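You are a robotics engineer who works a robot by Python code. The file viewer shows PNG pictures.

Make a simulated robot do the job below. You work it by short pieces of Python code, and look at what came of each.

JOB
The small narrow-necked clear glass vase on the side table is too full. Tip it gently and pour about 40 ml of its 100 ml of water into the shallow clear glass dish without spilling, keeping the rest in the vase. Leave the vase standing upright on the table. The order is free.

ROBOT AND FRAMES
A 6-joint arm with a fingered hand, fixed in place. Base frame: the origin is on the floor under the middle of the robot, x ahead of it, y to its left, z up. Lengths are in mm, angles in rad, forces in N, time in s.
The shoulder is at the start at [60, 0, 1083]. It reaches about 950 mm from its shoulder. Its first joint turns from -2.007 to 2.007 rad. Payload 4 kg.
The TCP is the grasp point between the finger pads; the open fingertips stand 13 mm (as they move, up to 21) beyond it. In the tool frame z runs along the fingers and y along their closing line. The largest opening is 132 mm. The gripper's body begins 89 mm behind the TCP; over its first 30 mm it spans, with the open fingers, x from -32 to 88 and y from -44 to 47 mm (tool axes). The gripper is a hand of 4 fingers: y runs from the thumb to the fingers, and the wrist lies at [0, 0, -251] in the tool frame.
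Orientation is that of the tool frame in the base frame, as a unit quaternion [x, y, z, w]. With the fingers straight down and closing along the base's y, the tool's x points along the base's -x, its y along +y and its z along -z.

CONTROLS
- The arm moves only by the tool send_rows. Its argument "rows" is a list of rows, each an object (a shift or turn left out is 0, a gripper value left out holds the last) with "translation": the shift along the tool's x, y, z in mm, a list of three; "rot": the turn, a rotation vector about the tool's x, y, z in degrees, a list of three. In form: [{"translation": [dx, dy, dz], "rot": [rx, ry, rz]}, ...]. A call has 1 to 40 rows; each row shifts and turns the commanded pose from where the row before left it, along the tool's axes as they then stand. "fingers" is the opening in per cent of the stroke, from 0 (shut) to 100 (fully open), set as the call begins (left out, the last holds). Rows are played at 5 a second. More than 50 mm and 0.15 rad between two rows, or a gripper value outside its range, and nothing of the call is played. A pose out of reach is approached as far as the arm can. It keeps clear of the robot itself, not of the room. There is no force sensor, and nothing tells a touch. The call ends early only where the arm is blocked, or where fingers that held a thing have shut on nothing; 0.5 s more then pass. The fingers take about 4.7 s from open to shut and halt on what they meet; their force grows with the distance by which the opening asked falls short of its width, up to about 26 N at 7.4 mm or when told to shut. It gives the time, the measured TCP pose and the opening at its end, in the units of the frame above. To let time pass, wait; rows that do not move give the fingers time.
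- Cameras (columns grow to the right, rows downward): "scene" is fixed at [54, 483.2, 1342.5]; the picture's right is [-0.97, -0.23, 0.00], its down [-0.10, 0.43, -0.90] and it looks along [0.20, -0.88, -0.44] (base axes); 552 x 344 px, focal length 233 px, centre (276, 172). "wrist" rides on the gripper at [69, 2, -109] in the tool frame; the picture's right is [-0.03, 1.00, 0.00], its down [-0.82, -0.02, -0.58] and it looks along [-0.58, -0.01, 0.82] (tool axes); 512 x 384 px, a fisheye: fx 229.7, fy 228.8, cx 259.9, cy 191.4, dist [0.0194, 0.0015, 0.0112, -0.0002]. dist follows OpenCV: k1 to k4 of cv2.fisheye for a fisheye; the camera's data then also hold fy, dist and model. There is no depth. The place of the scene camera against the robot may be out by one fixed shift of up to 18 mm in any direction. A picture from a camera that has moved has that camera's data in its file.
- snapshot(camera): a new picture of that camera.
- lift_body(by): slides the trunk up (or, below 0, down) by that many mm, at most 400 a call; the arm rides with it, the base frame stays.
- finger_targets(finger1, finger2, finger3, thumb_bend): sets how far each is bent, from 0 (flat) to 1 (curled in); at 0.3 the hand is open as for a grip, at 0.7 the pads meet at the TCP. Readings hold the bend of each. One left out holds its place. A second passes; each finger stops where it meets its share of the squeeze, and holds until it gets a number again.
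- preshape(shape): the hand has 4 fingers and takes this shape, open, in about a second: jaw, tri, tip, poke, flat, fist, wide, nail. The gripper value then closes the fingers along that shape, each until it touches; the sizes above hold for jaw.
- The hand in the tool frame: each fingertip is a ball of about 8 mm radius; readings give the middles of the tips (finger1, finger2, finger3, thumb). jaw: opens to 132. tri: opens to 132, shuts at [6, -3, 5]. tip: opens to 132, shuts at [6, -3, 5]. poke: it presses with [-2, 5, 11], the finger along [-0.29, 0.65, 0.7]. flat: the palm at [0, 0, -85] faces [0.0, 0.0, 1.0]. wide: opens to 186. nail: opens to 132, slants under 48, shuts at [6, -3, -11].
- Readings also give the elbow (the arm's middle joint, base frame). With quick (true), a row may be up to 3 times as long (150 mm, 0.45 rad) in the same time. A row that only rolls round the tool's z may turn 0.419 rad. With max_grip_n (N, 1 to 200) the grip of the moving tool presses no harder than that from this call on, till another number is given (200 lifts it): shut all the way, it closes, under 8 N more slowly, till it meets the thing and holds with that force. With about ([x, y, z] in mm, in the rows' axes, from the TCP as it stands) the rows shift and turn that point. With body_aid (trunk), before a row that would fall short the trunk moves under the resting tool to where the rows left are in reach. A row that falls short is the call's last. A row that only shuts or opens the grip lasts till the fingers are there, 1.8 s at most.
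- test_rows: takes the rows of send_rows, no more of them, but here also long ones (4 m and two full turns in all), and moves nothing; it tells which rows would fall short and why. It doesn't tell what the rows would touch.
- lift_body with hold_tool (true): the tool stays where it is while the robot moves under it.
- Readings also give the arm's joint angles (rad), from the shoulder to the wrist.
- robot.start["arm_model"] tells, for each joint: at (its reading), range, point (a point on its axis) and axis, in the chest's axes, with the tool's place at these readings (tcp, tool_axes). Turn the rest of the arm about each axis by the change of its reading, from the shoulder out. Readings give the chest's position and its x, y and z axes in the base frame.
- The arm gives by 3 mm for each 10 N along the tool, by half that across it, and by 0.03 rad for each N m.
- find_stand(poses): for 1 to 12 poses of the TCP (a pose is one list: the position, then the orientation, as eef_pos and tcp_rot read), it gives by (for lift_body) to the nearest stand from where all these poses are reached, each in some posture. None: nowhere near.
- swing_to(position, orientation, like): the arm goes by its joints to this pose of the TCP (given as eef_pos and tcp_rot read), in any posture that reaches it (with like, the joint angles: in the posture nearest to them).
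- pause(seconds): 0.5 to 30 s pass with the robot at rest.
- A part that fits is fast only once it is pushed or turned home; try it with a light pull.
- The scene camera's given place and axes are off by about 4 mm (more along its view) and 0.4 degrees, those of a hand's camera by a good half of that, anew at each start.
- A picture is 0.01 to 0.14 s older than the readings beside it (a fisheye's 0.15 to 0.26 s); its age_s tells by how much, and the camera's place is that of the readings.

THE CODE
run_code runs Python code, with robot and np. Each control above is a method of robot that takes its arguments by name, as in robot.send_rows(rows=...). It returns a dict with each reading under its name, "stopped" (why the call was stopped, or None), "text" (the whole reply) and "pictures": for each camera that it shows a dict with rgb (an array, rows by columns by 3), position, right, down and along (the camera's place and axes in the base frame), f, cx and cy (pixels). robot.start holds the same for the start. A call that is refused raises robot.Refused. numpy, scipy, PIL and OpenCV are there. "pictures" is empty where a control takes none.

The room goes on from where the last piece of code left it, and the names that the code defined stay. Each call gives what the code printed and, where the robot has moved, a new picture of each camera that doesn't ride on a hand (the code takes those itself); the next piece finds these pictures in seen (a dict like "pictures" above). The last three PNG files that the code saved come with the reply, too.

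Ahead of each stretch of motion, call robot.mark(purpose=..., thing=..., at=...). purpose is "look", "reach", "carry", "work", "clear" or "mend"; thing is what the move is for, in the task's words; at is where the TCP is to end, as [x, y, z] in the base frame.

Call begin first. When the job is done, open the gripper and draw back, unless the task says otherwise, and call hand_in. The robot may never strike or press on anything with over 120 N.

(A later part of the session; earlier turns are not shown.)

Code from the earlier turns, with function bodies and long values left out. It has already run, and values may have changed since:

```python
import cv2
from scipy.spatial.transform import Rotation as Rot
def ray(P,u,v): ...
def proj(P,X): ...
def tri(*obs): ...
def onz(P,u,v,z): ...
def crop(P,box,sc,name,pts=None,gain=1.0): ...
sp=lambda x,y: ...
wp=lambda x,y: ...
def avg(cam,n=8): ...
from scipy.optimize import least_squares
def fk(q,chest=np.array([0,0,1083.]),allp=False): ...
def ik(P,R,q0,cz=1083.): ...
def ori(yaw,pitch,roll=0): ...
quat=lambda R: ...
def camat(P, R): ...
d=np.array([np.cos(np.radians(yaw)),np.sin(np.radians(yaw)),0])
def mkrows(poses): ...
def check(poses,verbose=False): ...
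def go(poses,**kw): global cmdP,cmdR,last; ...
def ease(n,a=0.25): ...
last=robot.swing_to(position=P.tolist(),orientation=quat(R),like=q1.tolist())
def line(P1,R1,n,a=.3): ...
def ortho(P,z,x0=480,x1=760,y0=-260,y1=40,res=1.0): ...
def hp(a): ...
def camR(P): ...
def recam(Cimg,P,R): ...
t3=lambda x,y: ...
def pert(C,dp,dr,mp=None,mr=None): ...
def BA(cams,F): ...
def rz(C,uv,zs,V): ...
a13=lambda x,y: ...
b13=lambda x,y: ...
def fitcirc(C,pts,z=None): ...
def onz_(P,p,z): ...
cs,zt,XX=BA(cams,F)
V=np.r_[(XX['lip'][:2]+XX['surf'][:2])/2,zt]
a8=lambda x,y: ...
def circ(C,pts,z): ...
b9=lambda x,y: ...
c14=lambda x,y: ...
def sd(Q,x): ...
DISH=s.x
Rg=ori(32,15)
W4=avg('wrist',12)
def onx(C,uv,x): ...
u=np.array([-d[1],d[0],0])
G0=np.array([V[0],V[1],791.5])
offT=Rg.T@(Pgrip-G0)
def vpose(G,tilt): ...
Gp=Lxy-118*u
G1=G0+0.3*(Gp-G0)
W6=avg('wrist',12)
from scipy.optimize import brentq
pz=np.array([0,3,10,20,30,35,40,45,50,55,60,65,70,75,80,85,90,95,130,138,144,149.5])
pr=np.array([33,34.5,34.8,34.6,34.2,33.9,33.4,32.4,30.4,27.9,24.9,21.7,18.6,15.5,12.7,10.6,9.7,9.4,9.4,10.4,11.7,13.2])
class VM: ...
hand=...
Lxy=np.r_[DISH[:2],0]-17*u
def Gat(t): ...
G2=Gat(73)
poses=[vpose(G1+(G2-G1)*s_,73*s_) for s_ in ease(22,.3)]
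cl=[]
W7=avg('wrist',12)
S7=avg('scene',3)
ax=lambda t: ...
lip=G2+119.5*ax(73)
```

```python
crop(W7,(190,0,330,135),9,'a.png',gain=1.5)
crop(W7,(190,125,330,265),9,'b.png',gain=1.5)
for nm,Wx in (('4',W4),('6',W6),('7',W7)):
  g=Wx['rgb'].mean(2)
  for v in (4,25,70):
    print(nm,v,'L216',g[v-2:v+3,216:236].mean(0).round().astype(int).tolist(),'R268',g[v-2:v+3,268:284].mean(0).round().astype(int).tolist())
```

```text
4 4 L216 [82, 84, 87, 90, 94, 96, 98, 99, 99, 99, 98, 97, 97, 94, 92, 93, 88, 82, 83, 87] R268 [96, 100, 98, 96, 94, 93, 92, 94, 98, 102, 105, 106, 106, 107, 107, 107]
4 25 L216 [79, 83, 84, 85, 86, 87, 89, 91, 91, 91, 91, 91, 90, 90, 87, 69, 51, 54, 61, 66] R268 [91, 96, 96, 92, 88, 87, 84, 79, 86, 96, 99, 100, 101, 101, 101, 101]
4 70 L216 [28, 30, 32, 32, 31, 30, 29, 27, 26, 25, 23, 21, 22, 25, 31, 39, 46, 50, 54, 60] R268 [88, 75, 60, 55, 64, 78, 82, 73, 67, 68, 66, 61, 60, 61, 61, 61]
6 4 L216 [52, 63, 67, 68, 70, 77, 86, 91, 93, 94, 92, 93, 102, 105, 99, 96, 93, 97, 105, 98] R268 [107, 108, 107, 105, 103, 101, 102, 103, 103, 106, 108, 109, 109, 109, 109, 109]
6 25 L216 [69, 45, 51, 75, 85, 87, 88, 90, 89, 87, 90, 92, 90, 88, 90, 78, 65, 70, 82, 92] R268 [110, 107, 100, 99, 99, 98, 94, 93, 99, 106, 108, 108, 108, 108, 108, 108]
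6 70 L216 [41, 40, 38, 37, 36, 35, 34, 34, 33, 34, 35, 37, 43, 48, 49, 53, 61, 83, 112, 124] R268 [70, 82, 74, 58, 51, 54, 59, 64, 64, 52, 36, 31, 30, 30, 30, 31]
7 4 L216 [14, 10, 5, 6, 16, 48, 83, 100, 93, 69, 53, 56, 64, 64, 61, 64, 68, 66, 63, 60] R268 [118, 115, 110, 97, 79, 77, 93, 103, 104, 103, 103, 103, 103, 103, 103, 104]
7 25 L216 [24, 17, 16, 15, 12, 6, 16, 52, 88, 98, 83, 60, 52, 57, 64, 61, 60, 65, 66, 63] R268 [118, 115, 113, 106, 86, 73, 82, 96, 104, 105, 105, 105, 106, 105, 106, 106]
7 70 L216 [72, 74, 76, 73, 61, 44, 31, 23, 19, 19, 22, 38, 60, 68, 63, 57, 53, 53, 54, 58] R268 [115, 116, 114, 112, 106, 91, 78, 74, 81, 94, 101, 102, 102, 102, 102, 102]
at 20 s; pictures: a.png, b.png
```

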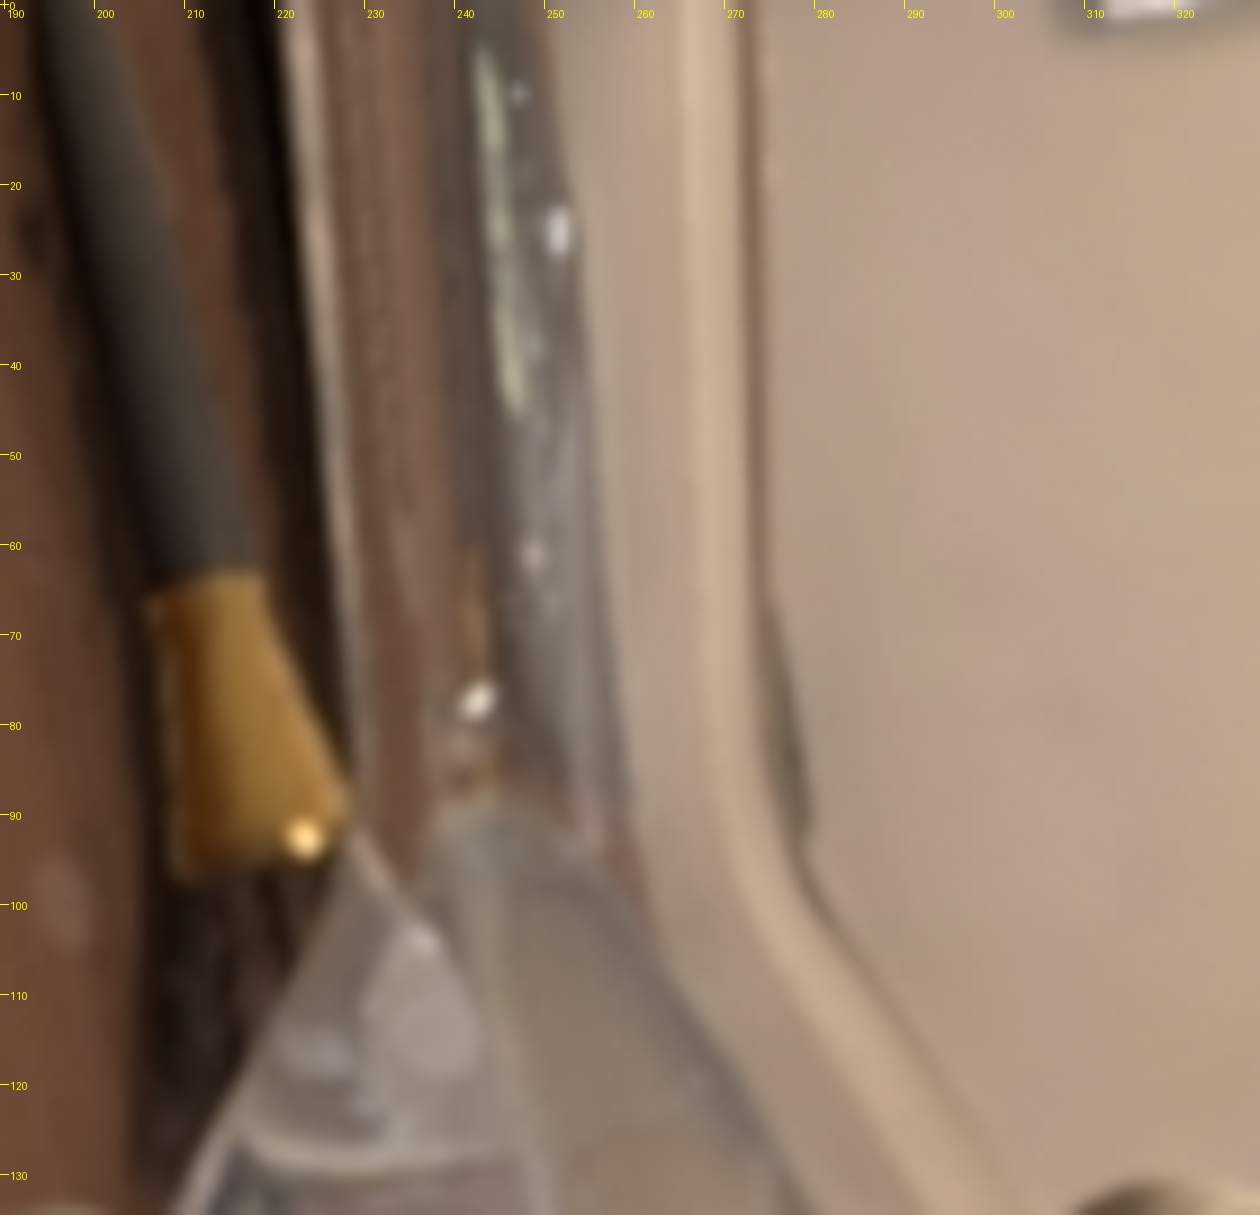

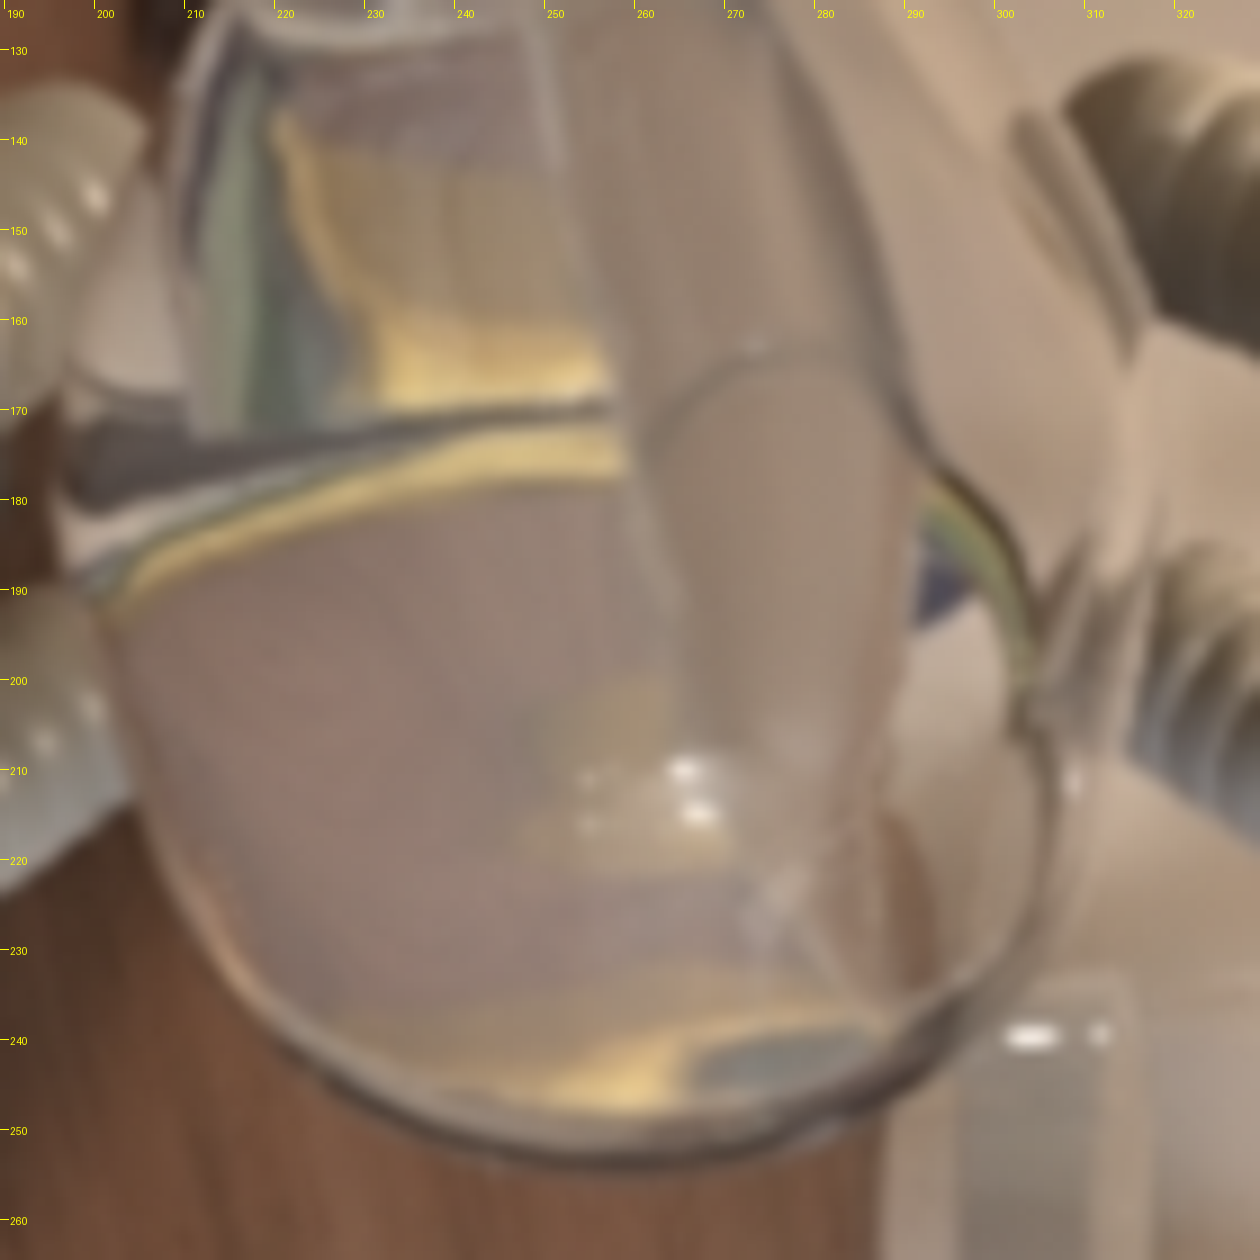

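```python
zf=np.arange(8,149,.25);rf=np.interp(zf,pz,pr)
def frame(a):
    a=a/np.linalg.norm(a);e1=d-a*(d@a);e1/=np.linalg.norm(e1);return np.c_[e1,np.cross(a,e1),a]
def lray(C,uv,B,Fm):
    o,dd=ray(C,*uv);return Fm.T@(o-B),Fm.T@dd
def silres(C,uv,B,Fm):
    o,dd=lray(C,uv,B,Fm);ts=np.arange(40,220,.25);X=o+ts[:,None]*dd
    m=(X[:,2]>3)&(X[:,2]<149.5)
    return (np.hypot(X[m,0],X[m,1])-np.interp(X[m,2],pz,pr)).min()
def hit(o,dd,t_off=0,t0=30):
    ts=np.arange(t0,220,.1);X=o+ts[:,None]*dd;g=np.hypot(X[:,0],X[:,1])-np.interp(X[:,2],pz,pr)+t_off
    i=np.argmax(g<0)
    if g[i]>=0: return X[np.argmin(g)]
    return X[i-1]+(X[i]-X[i-1])*g[i-1]/(g[i-1]-g[i])
def inner(C,uv,B,Fm,t=3.0):
    o,dd=lray(C,uv,B,Fm);X=hit(o,dd)
    sl=(np.interp(X[2]+1,pz,pr)-np.interp(X[2]-1,pz,pr))/2
    n=np.r_[X[:2]/np.hypot(*X[:2]),-sl];n/=np.linalg.norm(n);ci=-n@dd;eta=1/1.5
    d2=eta*dd+(eta*ci-np.sqrt(1-eta**2*(1-ci**2)))*n
    return B+Fm@hit(X,d2,t,0)
def fitpose(C,sil,bot,B0,a0):
    F0=frame(a0)
    def un(x): return B0+F0@x[:3],frame(a0+F0[:,0]*x[3]/57.3+F0[:,1]*x[4]/57.3)
    def f(x):
        B,Fm=un(x);r=[silres(C,p,B,Fm)/.3 for p in sil]
        for p in bot:
            o,dd=lray(C,p,B,Fm);X=o+dd*(14-o[2])/dd[2];r.append((np.hypot(*X[:2])-34.9)/.3)
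        return np.r_[r,x/np.array([2,3,2,1.5,5])]
    s=least_squares(f,np.zeros(5),diff_step=None,x_scale=1,jac='3-point');B,Fm=un(s.x)
    print('dx',s.x,'rms',s.fun.std().round(2),'tilt',np.degrees(np.arccos(Fm[2,2])).round(2),'lip',(B+149.5*Fm[:,2]).round(1))
    return B,Fm
A9=lambda x,y:(x/9-.5+190,y/9-.5);B9=lambda x,y:(x/9-.5+190,y/9-.5+125)
sil7=[(221,4),(222.9,25),(227,70),(273.9,4),(274.5,25),A9(775,560),A9(862,970),A9(935,1070),A9(995,1155),A9(300,960),A9(245,1070),A9(185,1185),B9(1110,195),B9(1160,320),B9(50,480),B9(100,690),B9(135,820),B9(1120,760)]
bot7=[B9(620,1112),B9(520,1102),B9(760,1098),B9(850,1060)]
B7,F7=fitpose(W7,sil7,bot7,G2-30*ax(73),ax(73))
m=VM(3.0,11.8)
def meas(C,pts,B,Fm):
    tl=np.degrees(np.arccos(Fm[2,2]));out=[]
    for p in pts:
        X=inner(C,p,B,Fm);h=X[2]-B[2];out.append(m.vol(tl,h));print(np.round(p,1),'zloc',round((X-B)@Fm[:,2],1),'h',round(h,2),'vol',round(out[-1],1))
    return np.mean(out)
print(meas(W7,[A9(490,1040),A9(522,1140),B9(545,100),B9(580,240),B9(618,400),B9(660,560),B9(690,720)],B7,F7))
print(proj(cs['S'],B7+149.5*F7[:,2]))
```

```text
dx [-0.899  0.55  -1.864  0.588  0.323] rms 1.19 tilt 73.32 lip [621.6 121.6 875.9]
[243.9 115.1] zloc 79.5 h 21.74 vol 110.1
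[247.5 126.2] zloc 75.6 h 22.19 vol 111.7
[250.1 135.6] zloc 72.3 h 22.45 vol 112.6
[253.9 151.2] zloc 67.0 h 22.78 vol 113.8
[258.2 168.9] zloc 60.6 h 23.1 vol 114.9
[262.8 186.7] zloc 53.9 h 23.49 vol 116.3
[266.2 204.5] zloc 46.2 h 23.05 vol 114.7
113.4346513443957
[[108.16 243.65]]
at 20 s; pictures: none, as the robot has not moved
```

```python
def outline(B,Fm,h,t=3.0,zb=11.8):
    a=Fm[:,2];up=np.array([0,0,1.])-a*a[2];sn=np.linalg.norm(up);up/=sn;sdv=np.cross(a,up);pts=[]
    for z in np.arange(zb,149.5,1.5):
        r=np.interp(z,pz,pr)-t;c=(h-z*a[2])/sn
        if abs(c)<r:
            w_=np.sqrt(r*r-c*c);pts+=[B+a*z+up*c+sdv*w_,B+a*z+up*c-sdv*w_]
            if z==zb: pts+=[B+a*z+up*c+sdv*k for k in np.linspace(-w_,w_,25)]
    return np.array(pts)
h100=m.level(73.32,100);print(h100)
crop(W7,(190,70,330,265),7,'a.png',gain=1.5,pts=proj(W7,outline(B7,F7,h100)))
def enh(C,box,sc,name,pts=None,k=3):
    C=dict(C);a=C['rgb'].astype(np.float32);b=cv2.GaussianBlur(a,(0,0),7);C['rgb']=110+.4*(b-100)+k*(a-b);crop(C,box,sc,name,pts)
enh(W7,(190,70,330,265),7,'b.png',k=4)
th=np.linspace(0,2*np.pi,60)
ring=lambda z,r:np.c_[V[0]+r*np.cos(th),V[1]+r*np.sin(th),np.full(60,zt+z)]
crop(W4,(190,70,330,265),7,'c.png',gain=1.6,pts=proj(W4,np.r_[ring(45,29.4),ring(11.8,31.8),ring(0,34)]))
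```

```text
18.89490383186046
at 20 s; pictures: a.png, b.png, c.png
```

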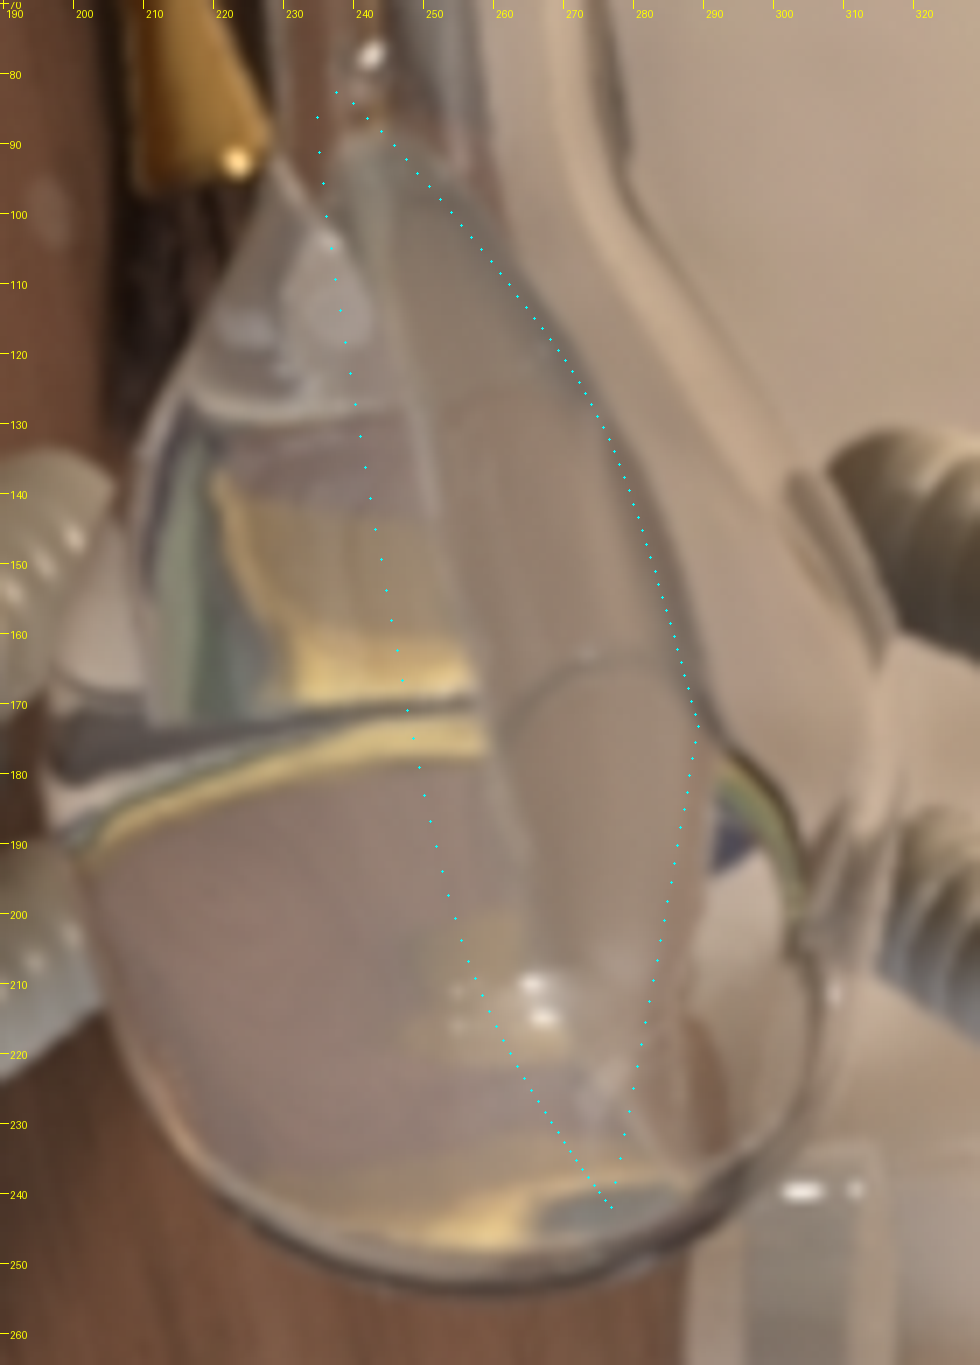

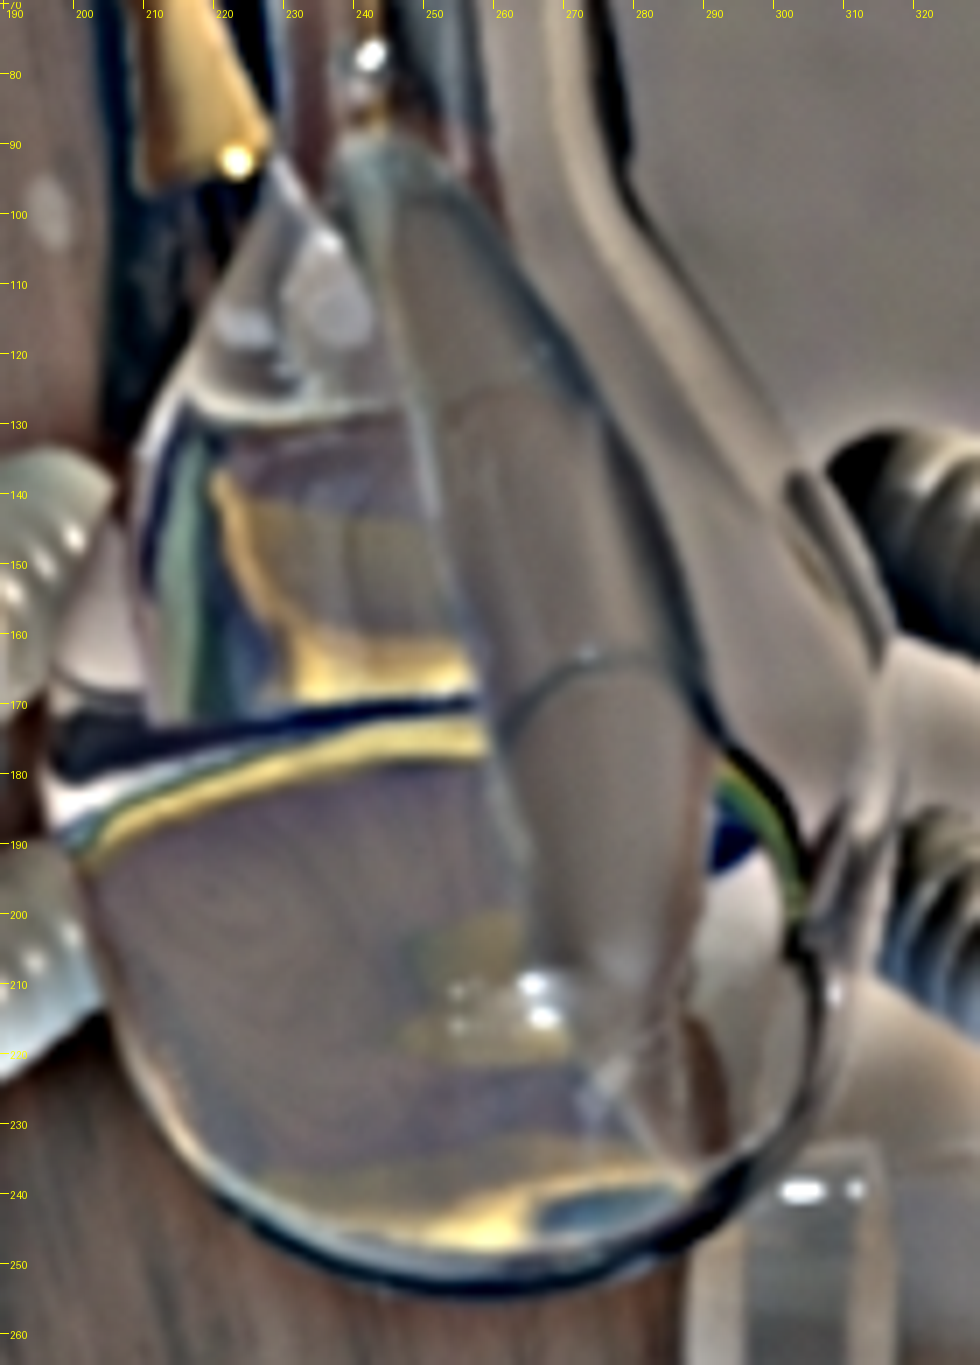

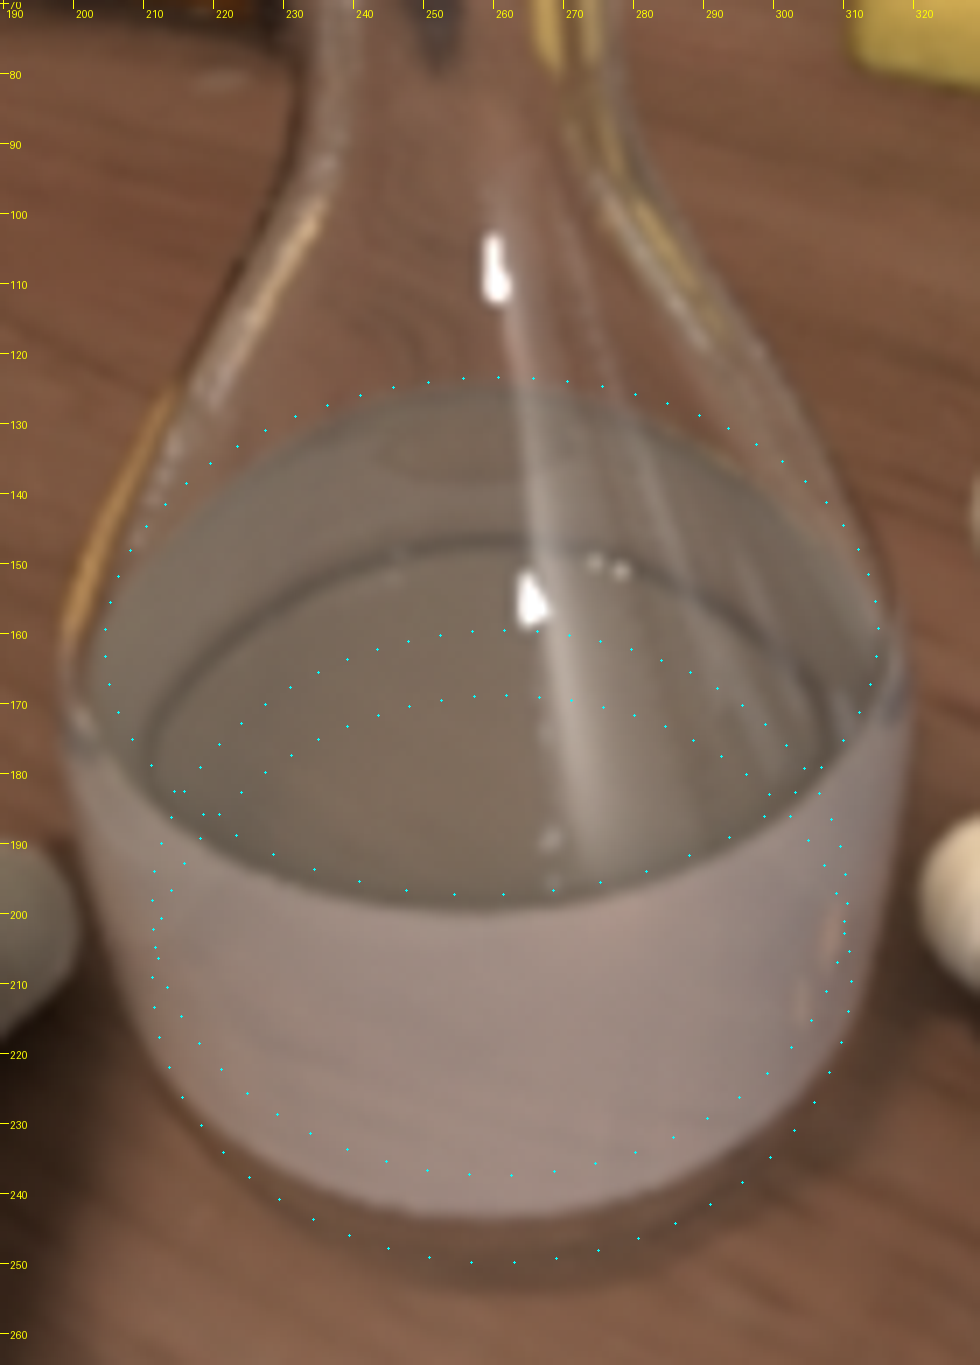

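```python
robot.mark(purpose='work',thing='pour water from the vase into the dish',at=vpose(Gat(87),87)[0].round().tolist())
tilt=73;LOG=[]
def tiltto(t1,n,hold=0):
    global tilt
    ts=[tilt+(t1-tilt)*s_ for s_ in ease(n,.35)]+[t1]*hold
    go([vpose(Gat(t),t) for t in ts]);tilt=t1
def look(n=10):
    global Wn,Sn
    Wn=avg('wrist',n);Sn=avg('scene',2);LOG.append((tilt,Wn,Sn,last))
    print('sd',Wn['sd'],last['fingertips'])
    crop(Wn,(0,0,340,270),4,'a.png',gain=1.4)
    enh(Wn,(190,0,330,265),5,'b.png',k=3)
    crop(Sn,(75,205,165,305),10,'c.png',gain=1.5)
tiltto(78,7,2);look()
```

```text
t 21.7 stopped None pos [678.5, 23.5, 838.5] err [-0.207 -0.993 -1.741] [ 0.215  0.062 -0.151] open 55.8
sd 1.4592918635393095 [[18.1, 31.9, 4.3], [-18.3, 37.2, 5.1], [-18.7, -40.2, 4.8], [19.6, -36.0, 4.7]]
at 23 s; pictures: scene, a.png, b.png, c.png
```

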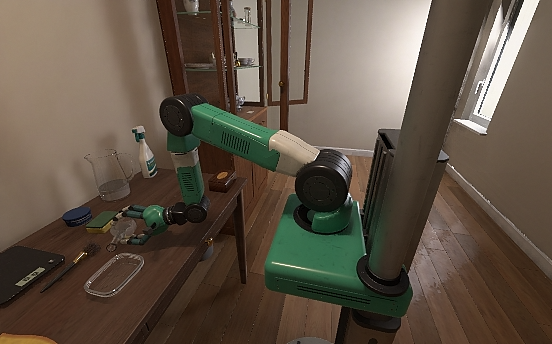

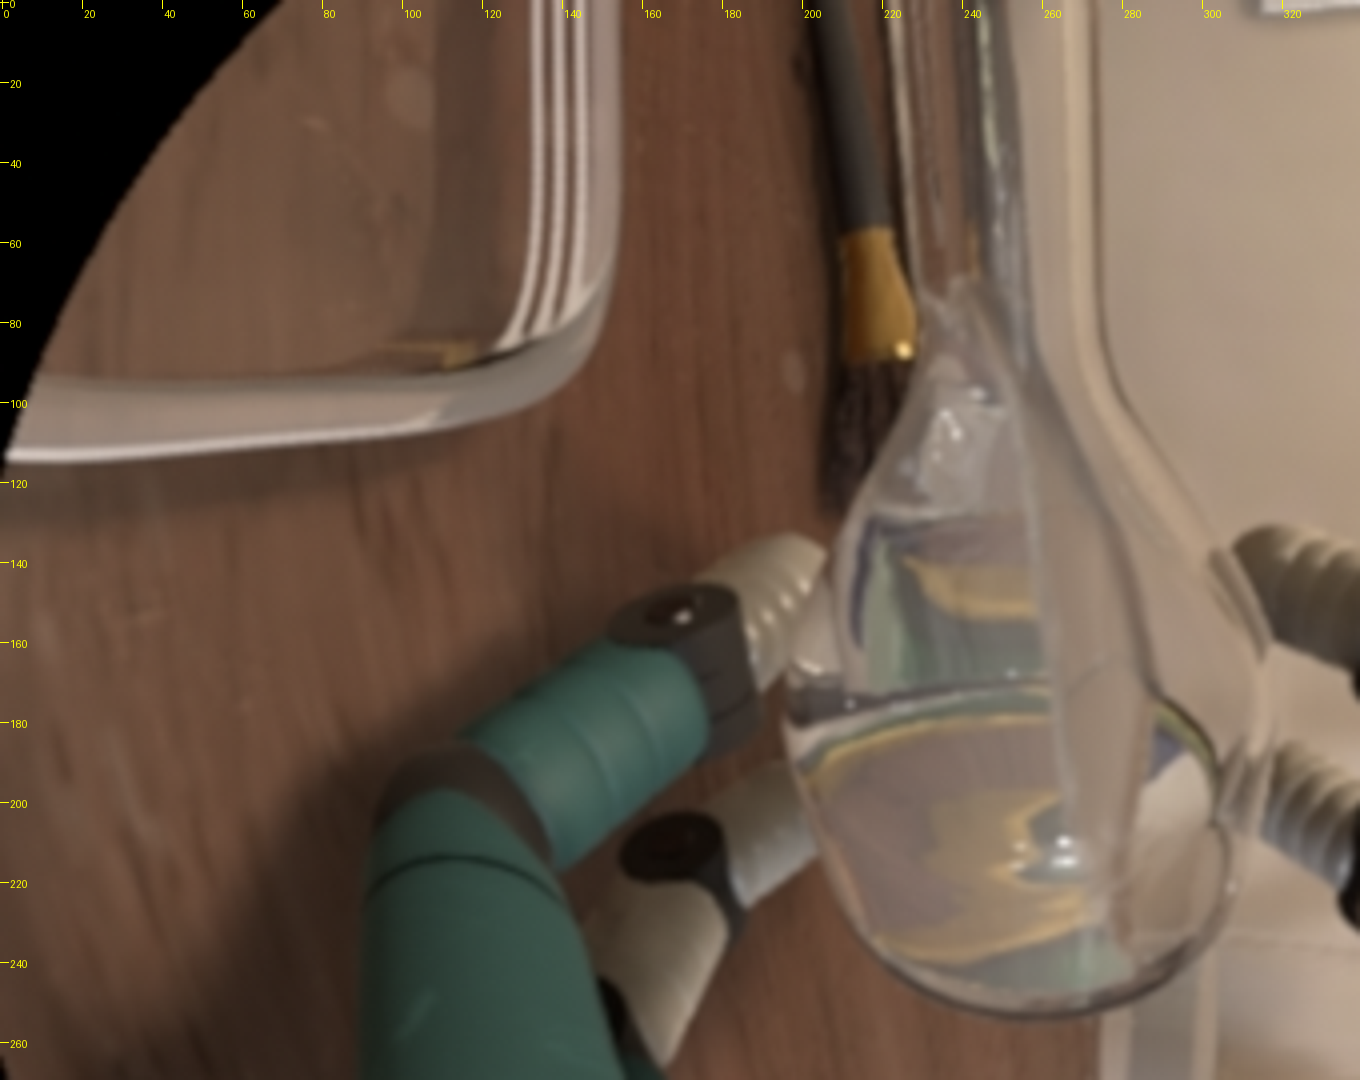

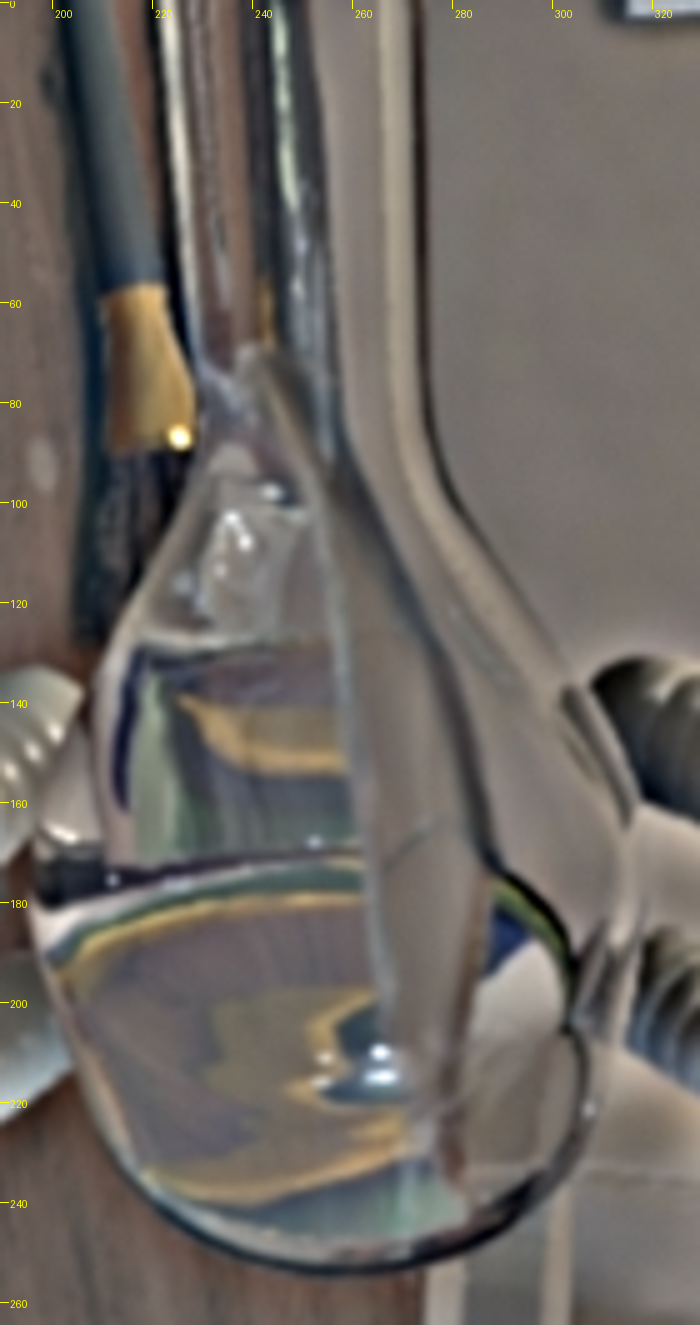

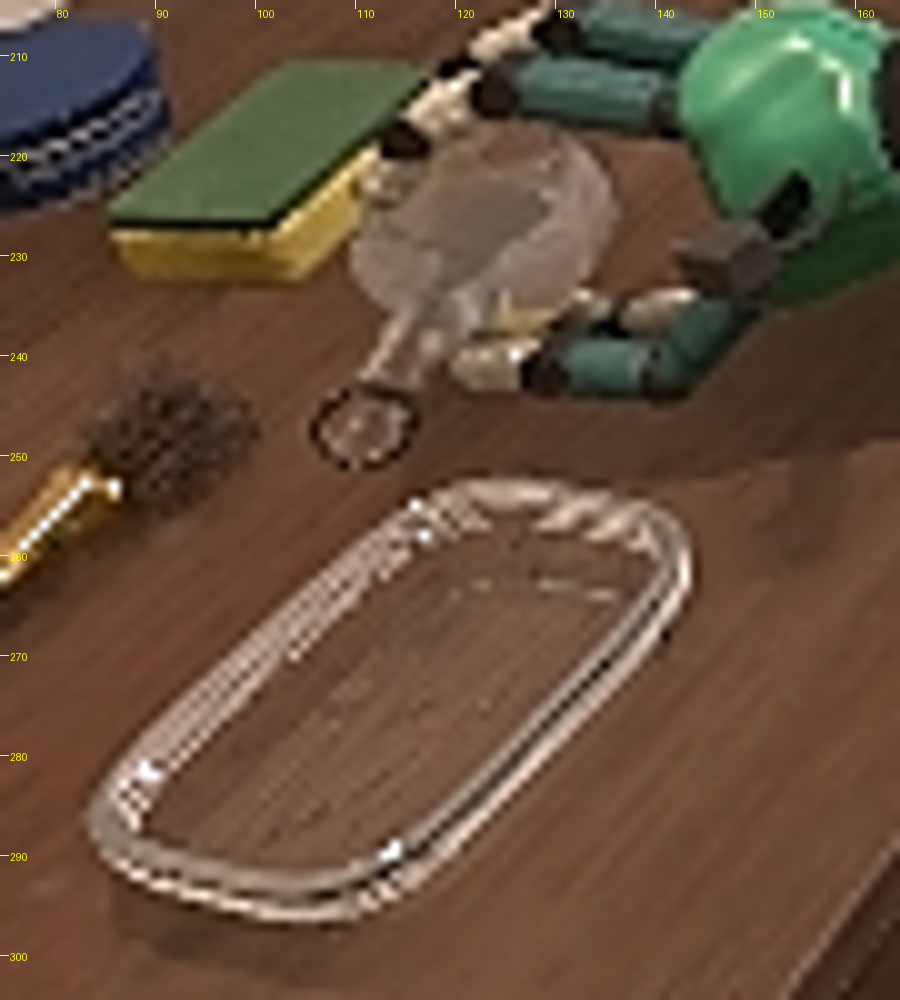

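```python
Bc=camR(W7).T@(B7-W7['position']);ac=camR(W7).T@F7[:,2]
def vasein(C): return C['position']+camR(C)@Bc,frame(camR(C)@ac)
B8,F8=vasein(Wn);print(np.degrees(np.arccos(F8[2,2])))
def prof(C,vs,u0,u1):
    g=C['rgb'][...,2]
    for v in vs: print(v,u0,g[v-1:v+2,u0:u1].mean(0).round().astype(int).tolist())
prof(Wn,(115,135,150,165,185),248,272)
e5=lambda x,y:(x/5-.5+190,y/5-.5)
print(meas(Wn,[e5(280,420),e5(305,470),e5(322,520),e5(335,600),e5(345,700),e5(357,800),e5(372,920),e5(388,1010)],B8,F8))
tl=np.degrees(np.arccos(F8[2,2]))
crop(Wn,(190,0,330,265),6,'a.png',gain=1.5,pts=proj(Wn,outline(B8,F8,m.level(tl,113))))
```

```text
78.34573780105305
115 248 [86, 86, 86, 86, 86, 87, 88, 89, 88, 86, 82, 79, 77, 77, 76, 76, 75, 74, 73, 71, 69, 68, 69, 73]
135 248 [75, 76, 76, 77, 77, 78, 78, 80, 83, 88, 91, 88, 83, 79, 79, 79, 78, 79, 79, 80, 80, 80, 81, 81]
150 248 [76, 76, 76, 77, 77, 77, 77, 78, 79, 82, 84, 85, 84, 83, 82, 82, 81, 79, 79, 80, 80, 81, 81, 83]
165 248 [74, 75, 76, 76, 77, 78, 77, 76, 76, 76, 76, 77, 80, 84, 85, 85, 83, 81, 80, 81, 81, 81, 81, 81]
185 248 [75, 75, 75, 75, 76, 77, 77, 77, 77, 78, 78, 79, 78, 79, 80, 85, 89, 88, 84, 81, 80, 80, 80, 81]
[245.5  83.5] zloc 92.2 h 18.12 vol 110.5
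[250.5  93.5] zloc 88.0 h 18.85 vol 113.3
[253.9 103.5] zloc 83.9 h 19.2 vol 114.6
[256.5 119.5] zloc 77.9 h 19.27 vol 114.9
[258.5 139.5] zloc 70.9 h 19.21 vol 114.6
[260.9 159.5] zloc 63.9 h 19.35 vol 115.1
[263.9 183.5] zloc 55.1 h 19.57 vol 116.0
[267.1 201.5] zloc 47.5 h 19.81 vol 116.9
114.47551043041427
at 23 s; pictures: a.png
```

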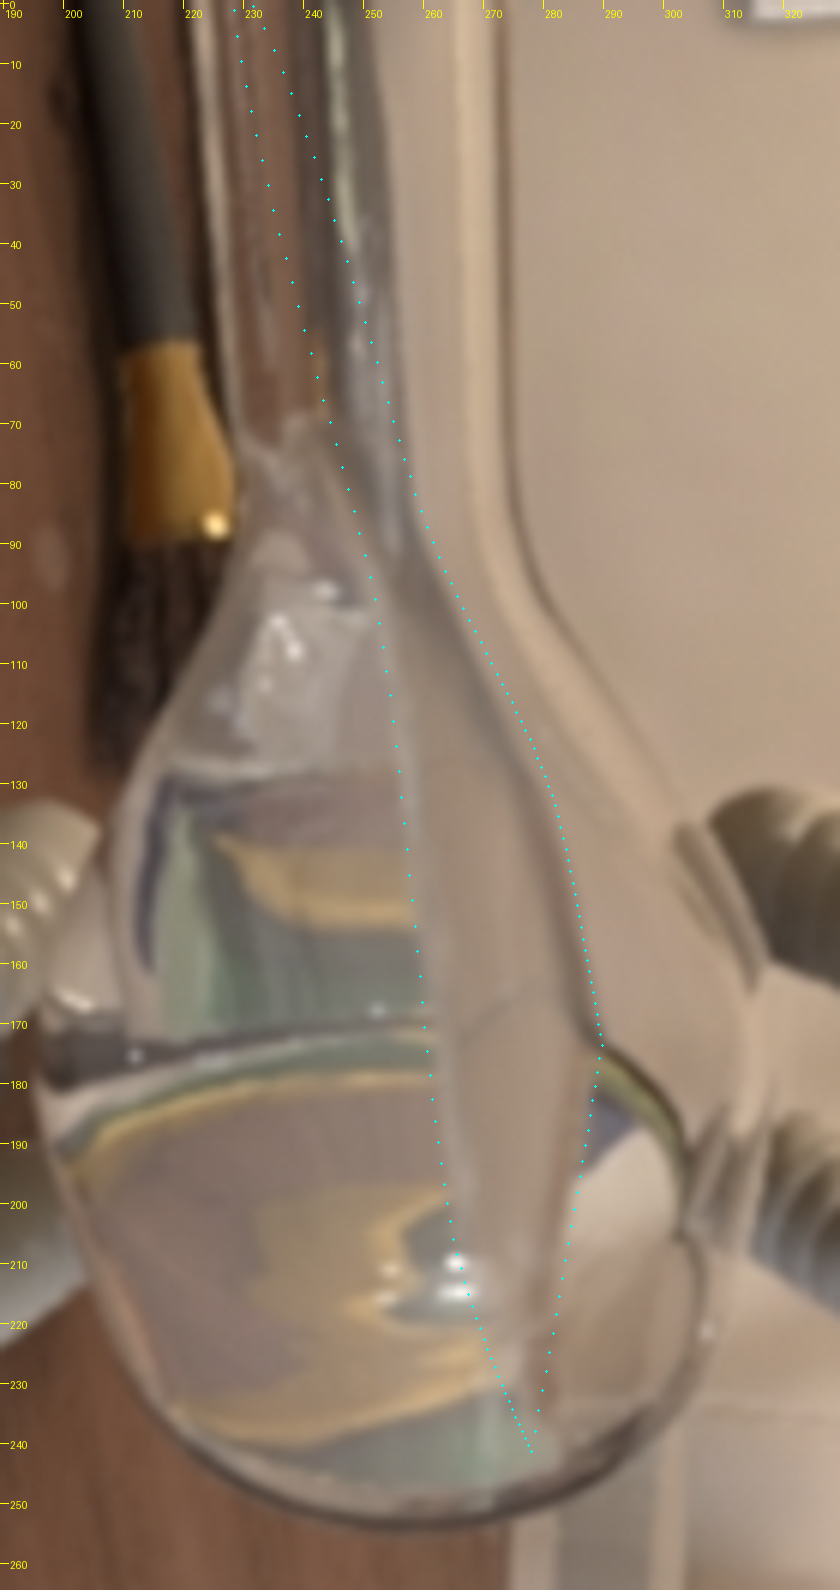

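```python
tiltto(83,10,3);look(4)
```

```text
t 28.8 stopped None pos [678.0, 25.2, 836.7] err [-0.659  0.63  -1.33 ] [ 0.241  0.118 -0.2  ] open 55.8
sd 1.175943695445686 [[18.1, 31.9, 4.3], [-18.3, 37.2, 5.1], [-18.7, -40.2, 4.8], [19.6, -36.0, 4.7]]
at 29 s; pictures: scene, a.png, b.png, c.png
```

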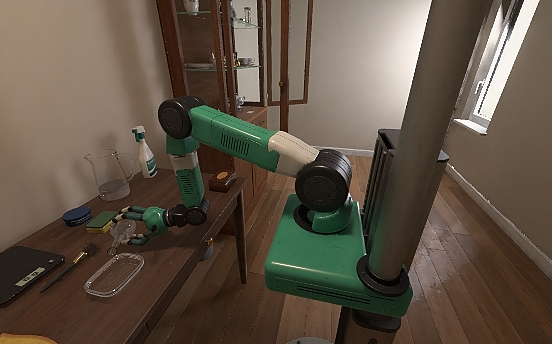

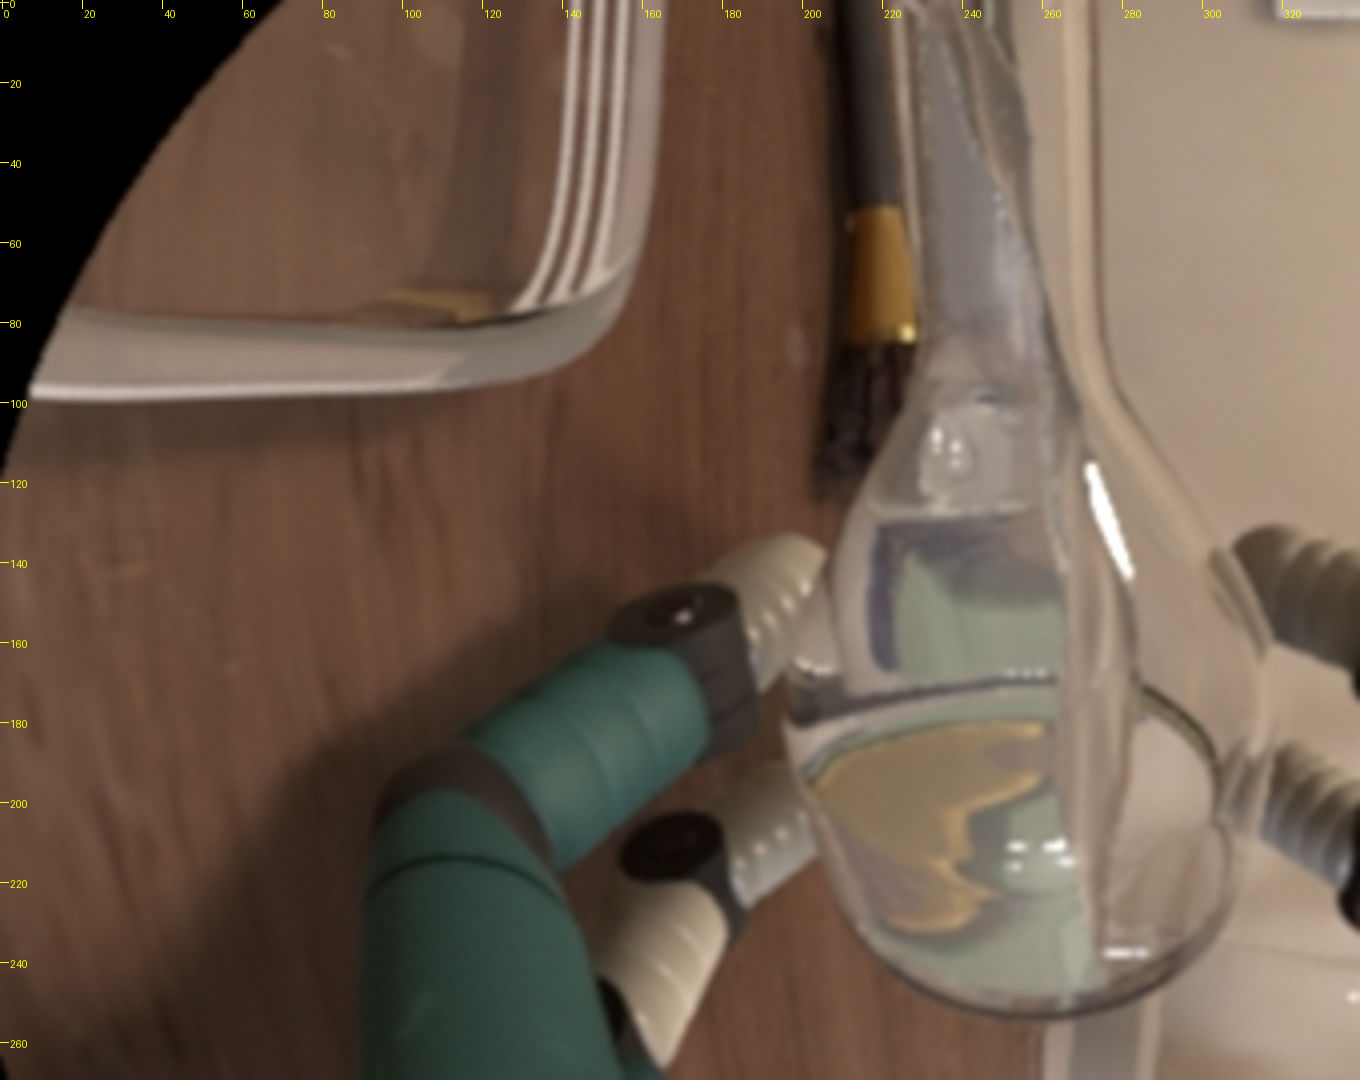

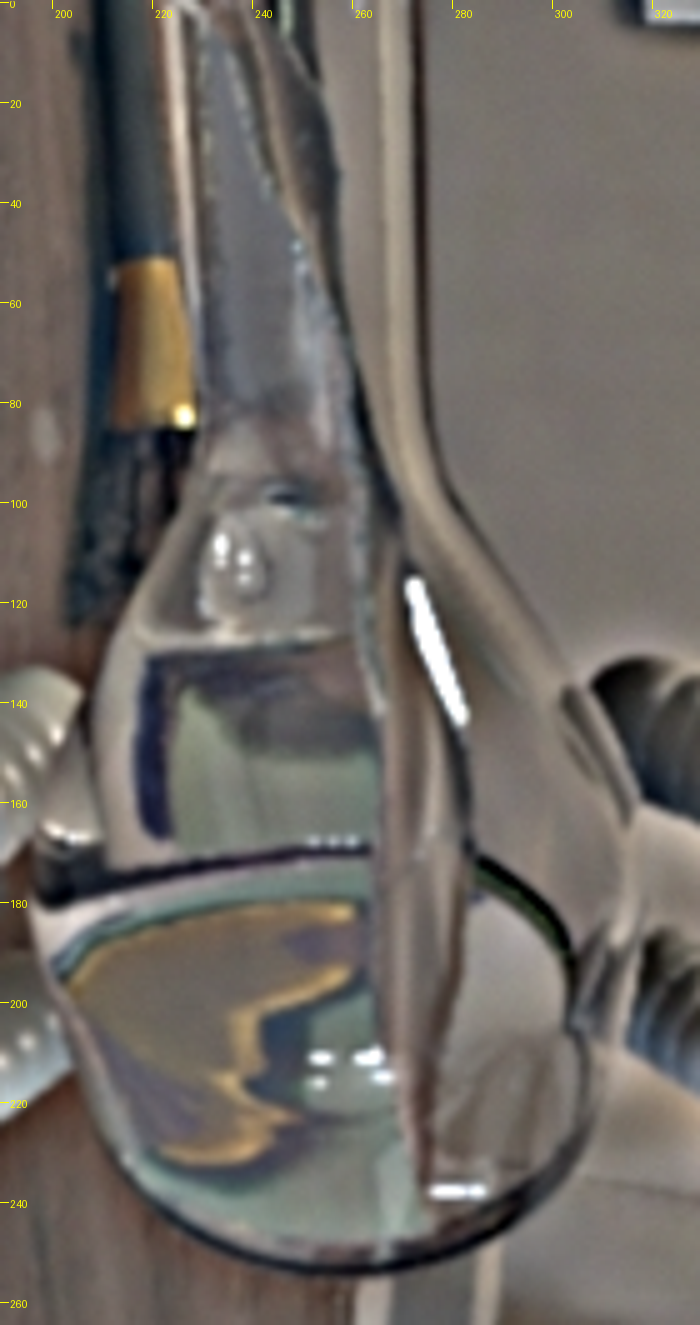

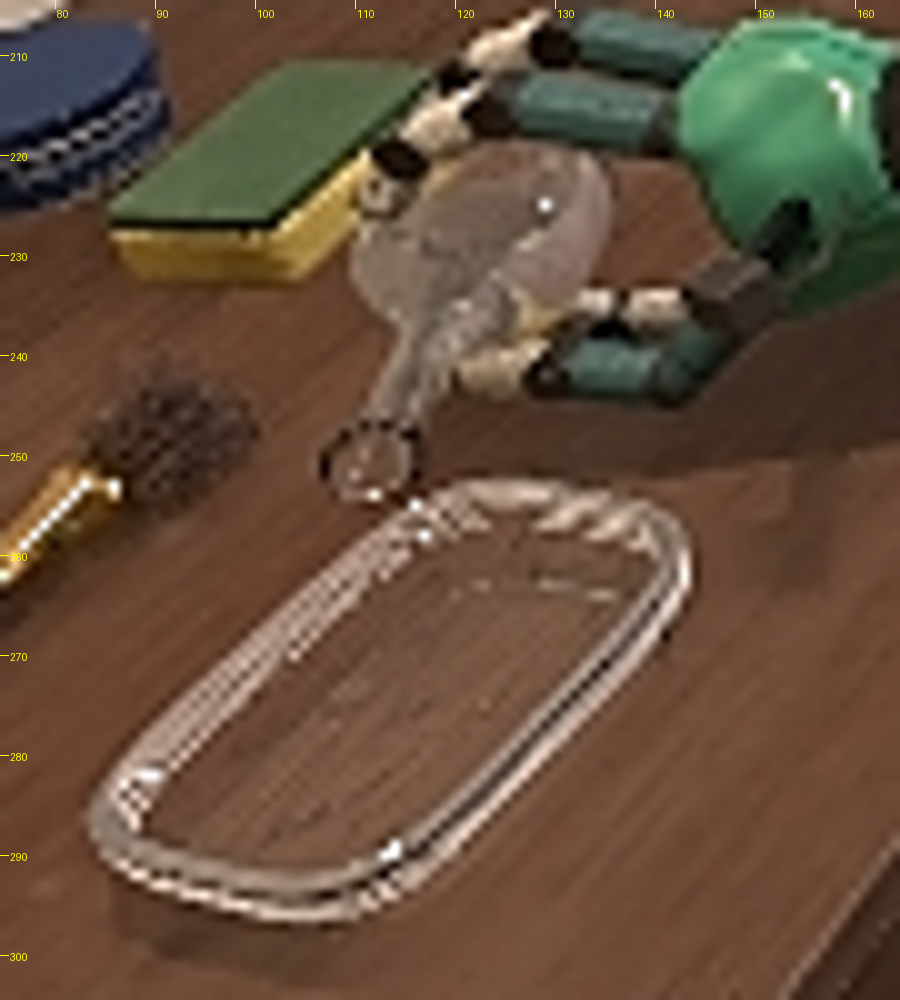

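```python
tiltto(86.3,8,3);look(2)
Wp=LOG[-2][1];print(meas(Wp,[(261,120),(264.5,150),(264.5,180),(266,200)],*vasein(Wp)))
```

```text
t 31.1 stopped None pos [679.4, 24.9, 837.7] err [ 0.772  0.28  -0.306] [0.242 0.318 0.288] open 55.8
sd 1.4197252061631944 [[18.1, 31.9, 4.3], [-18.3, 37.2, 5.1], [-18.7, -40.2, 4.8], [19.6, -36.0, 4.7]]
[261 120] zloc 77.5 h 14.29 vol 113.1
[264.5 150. ] zloc 67.0 h 15.4 vol 117.7
[264.5 180. ] zloc 56.4 h 15.28 vol 117.3
[266 200] zloc 48.2 h 15.55 vol 118.4
116.63133238511426
at 31 s; pictures: scene, a.png, b.png, c.png
```

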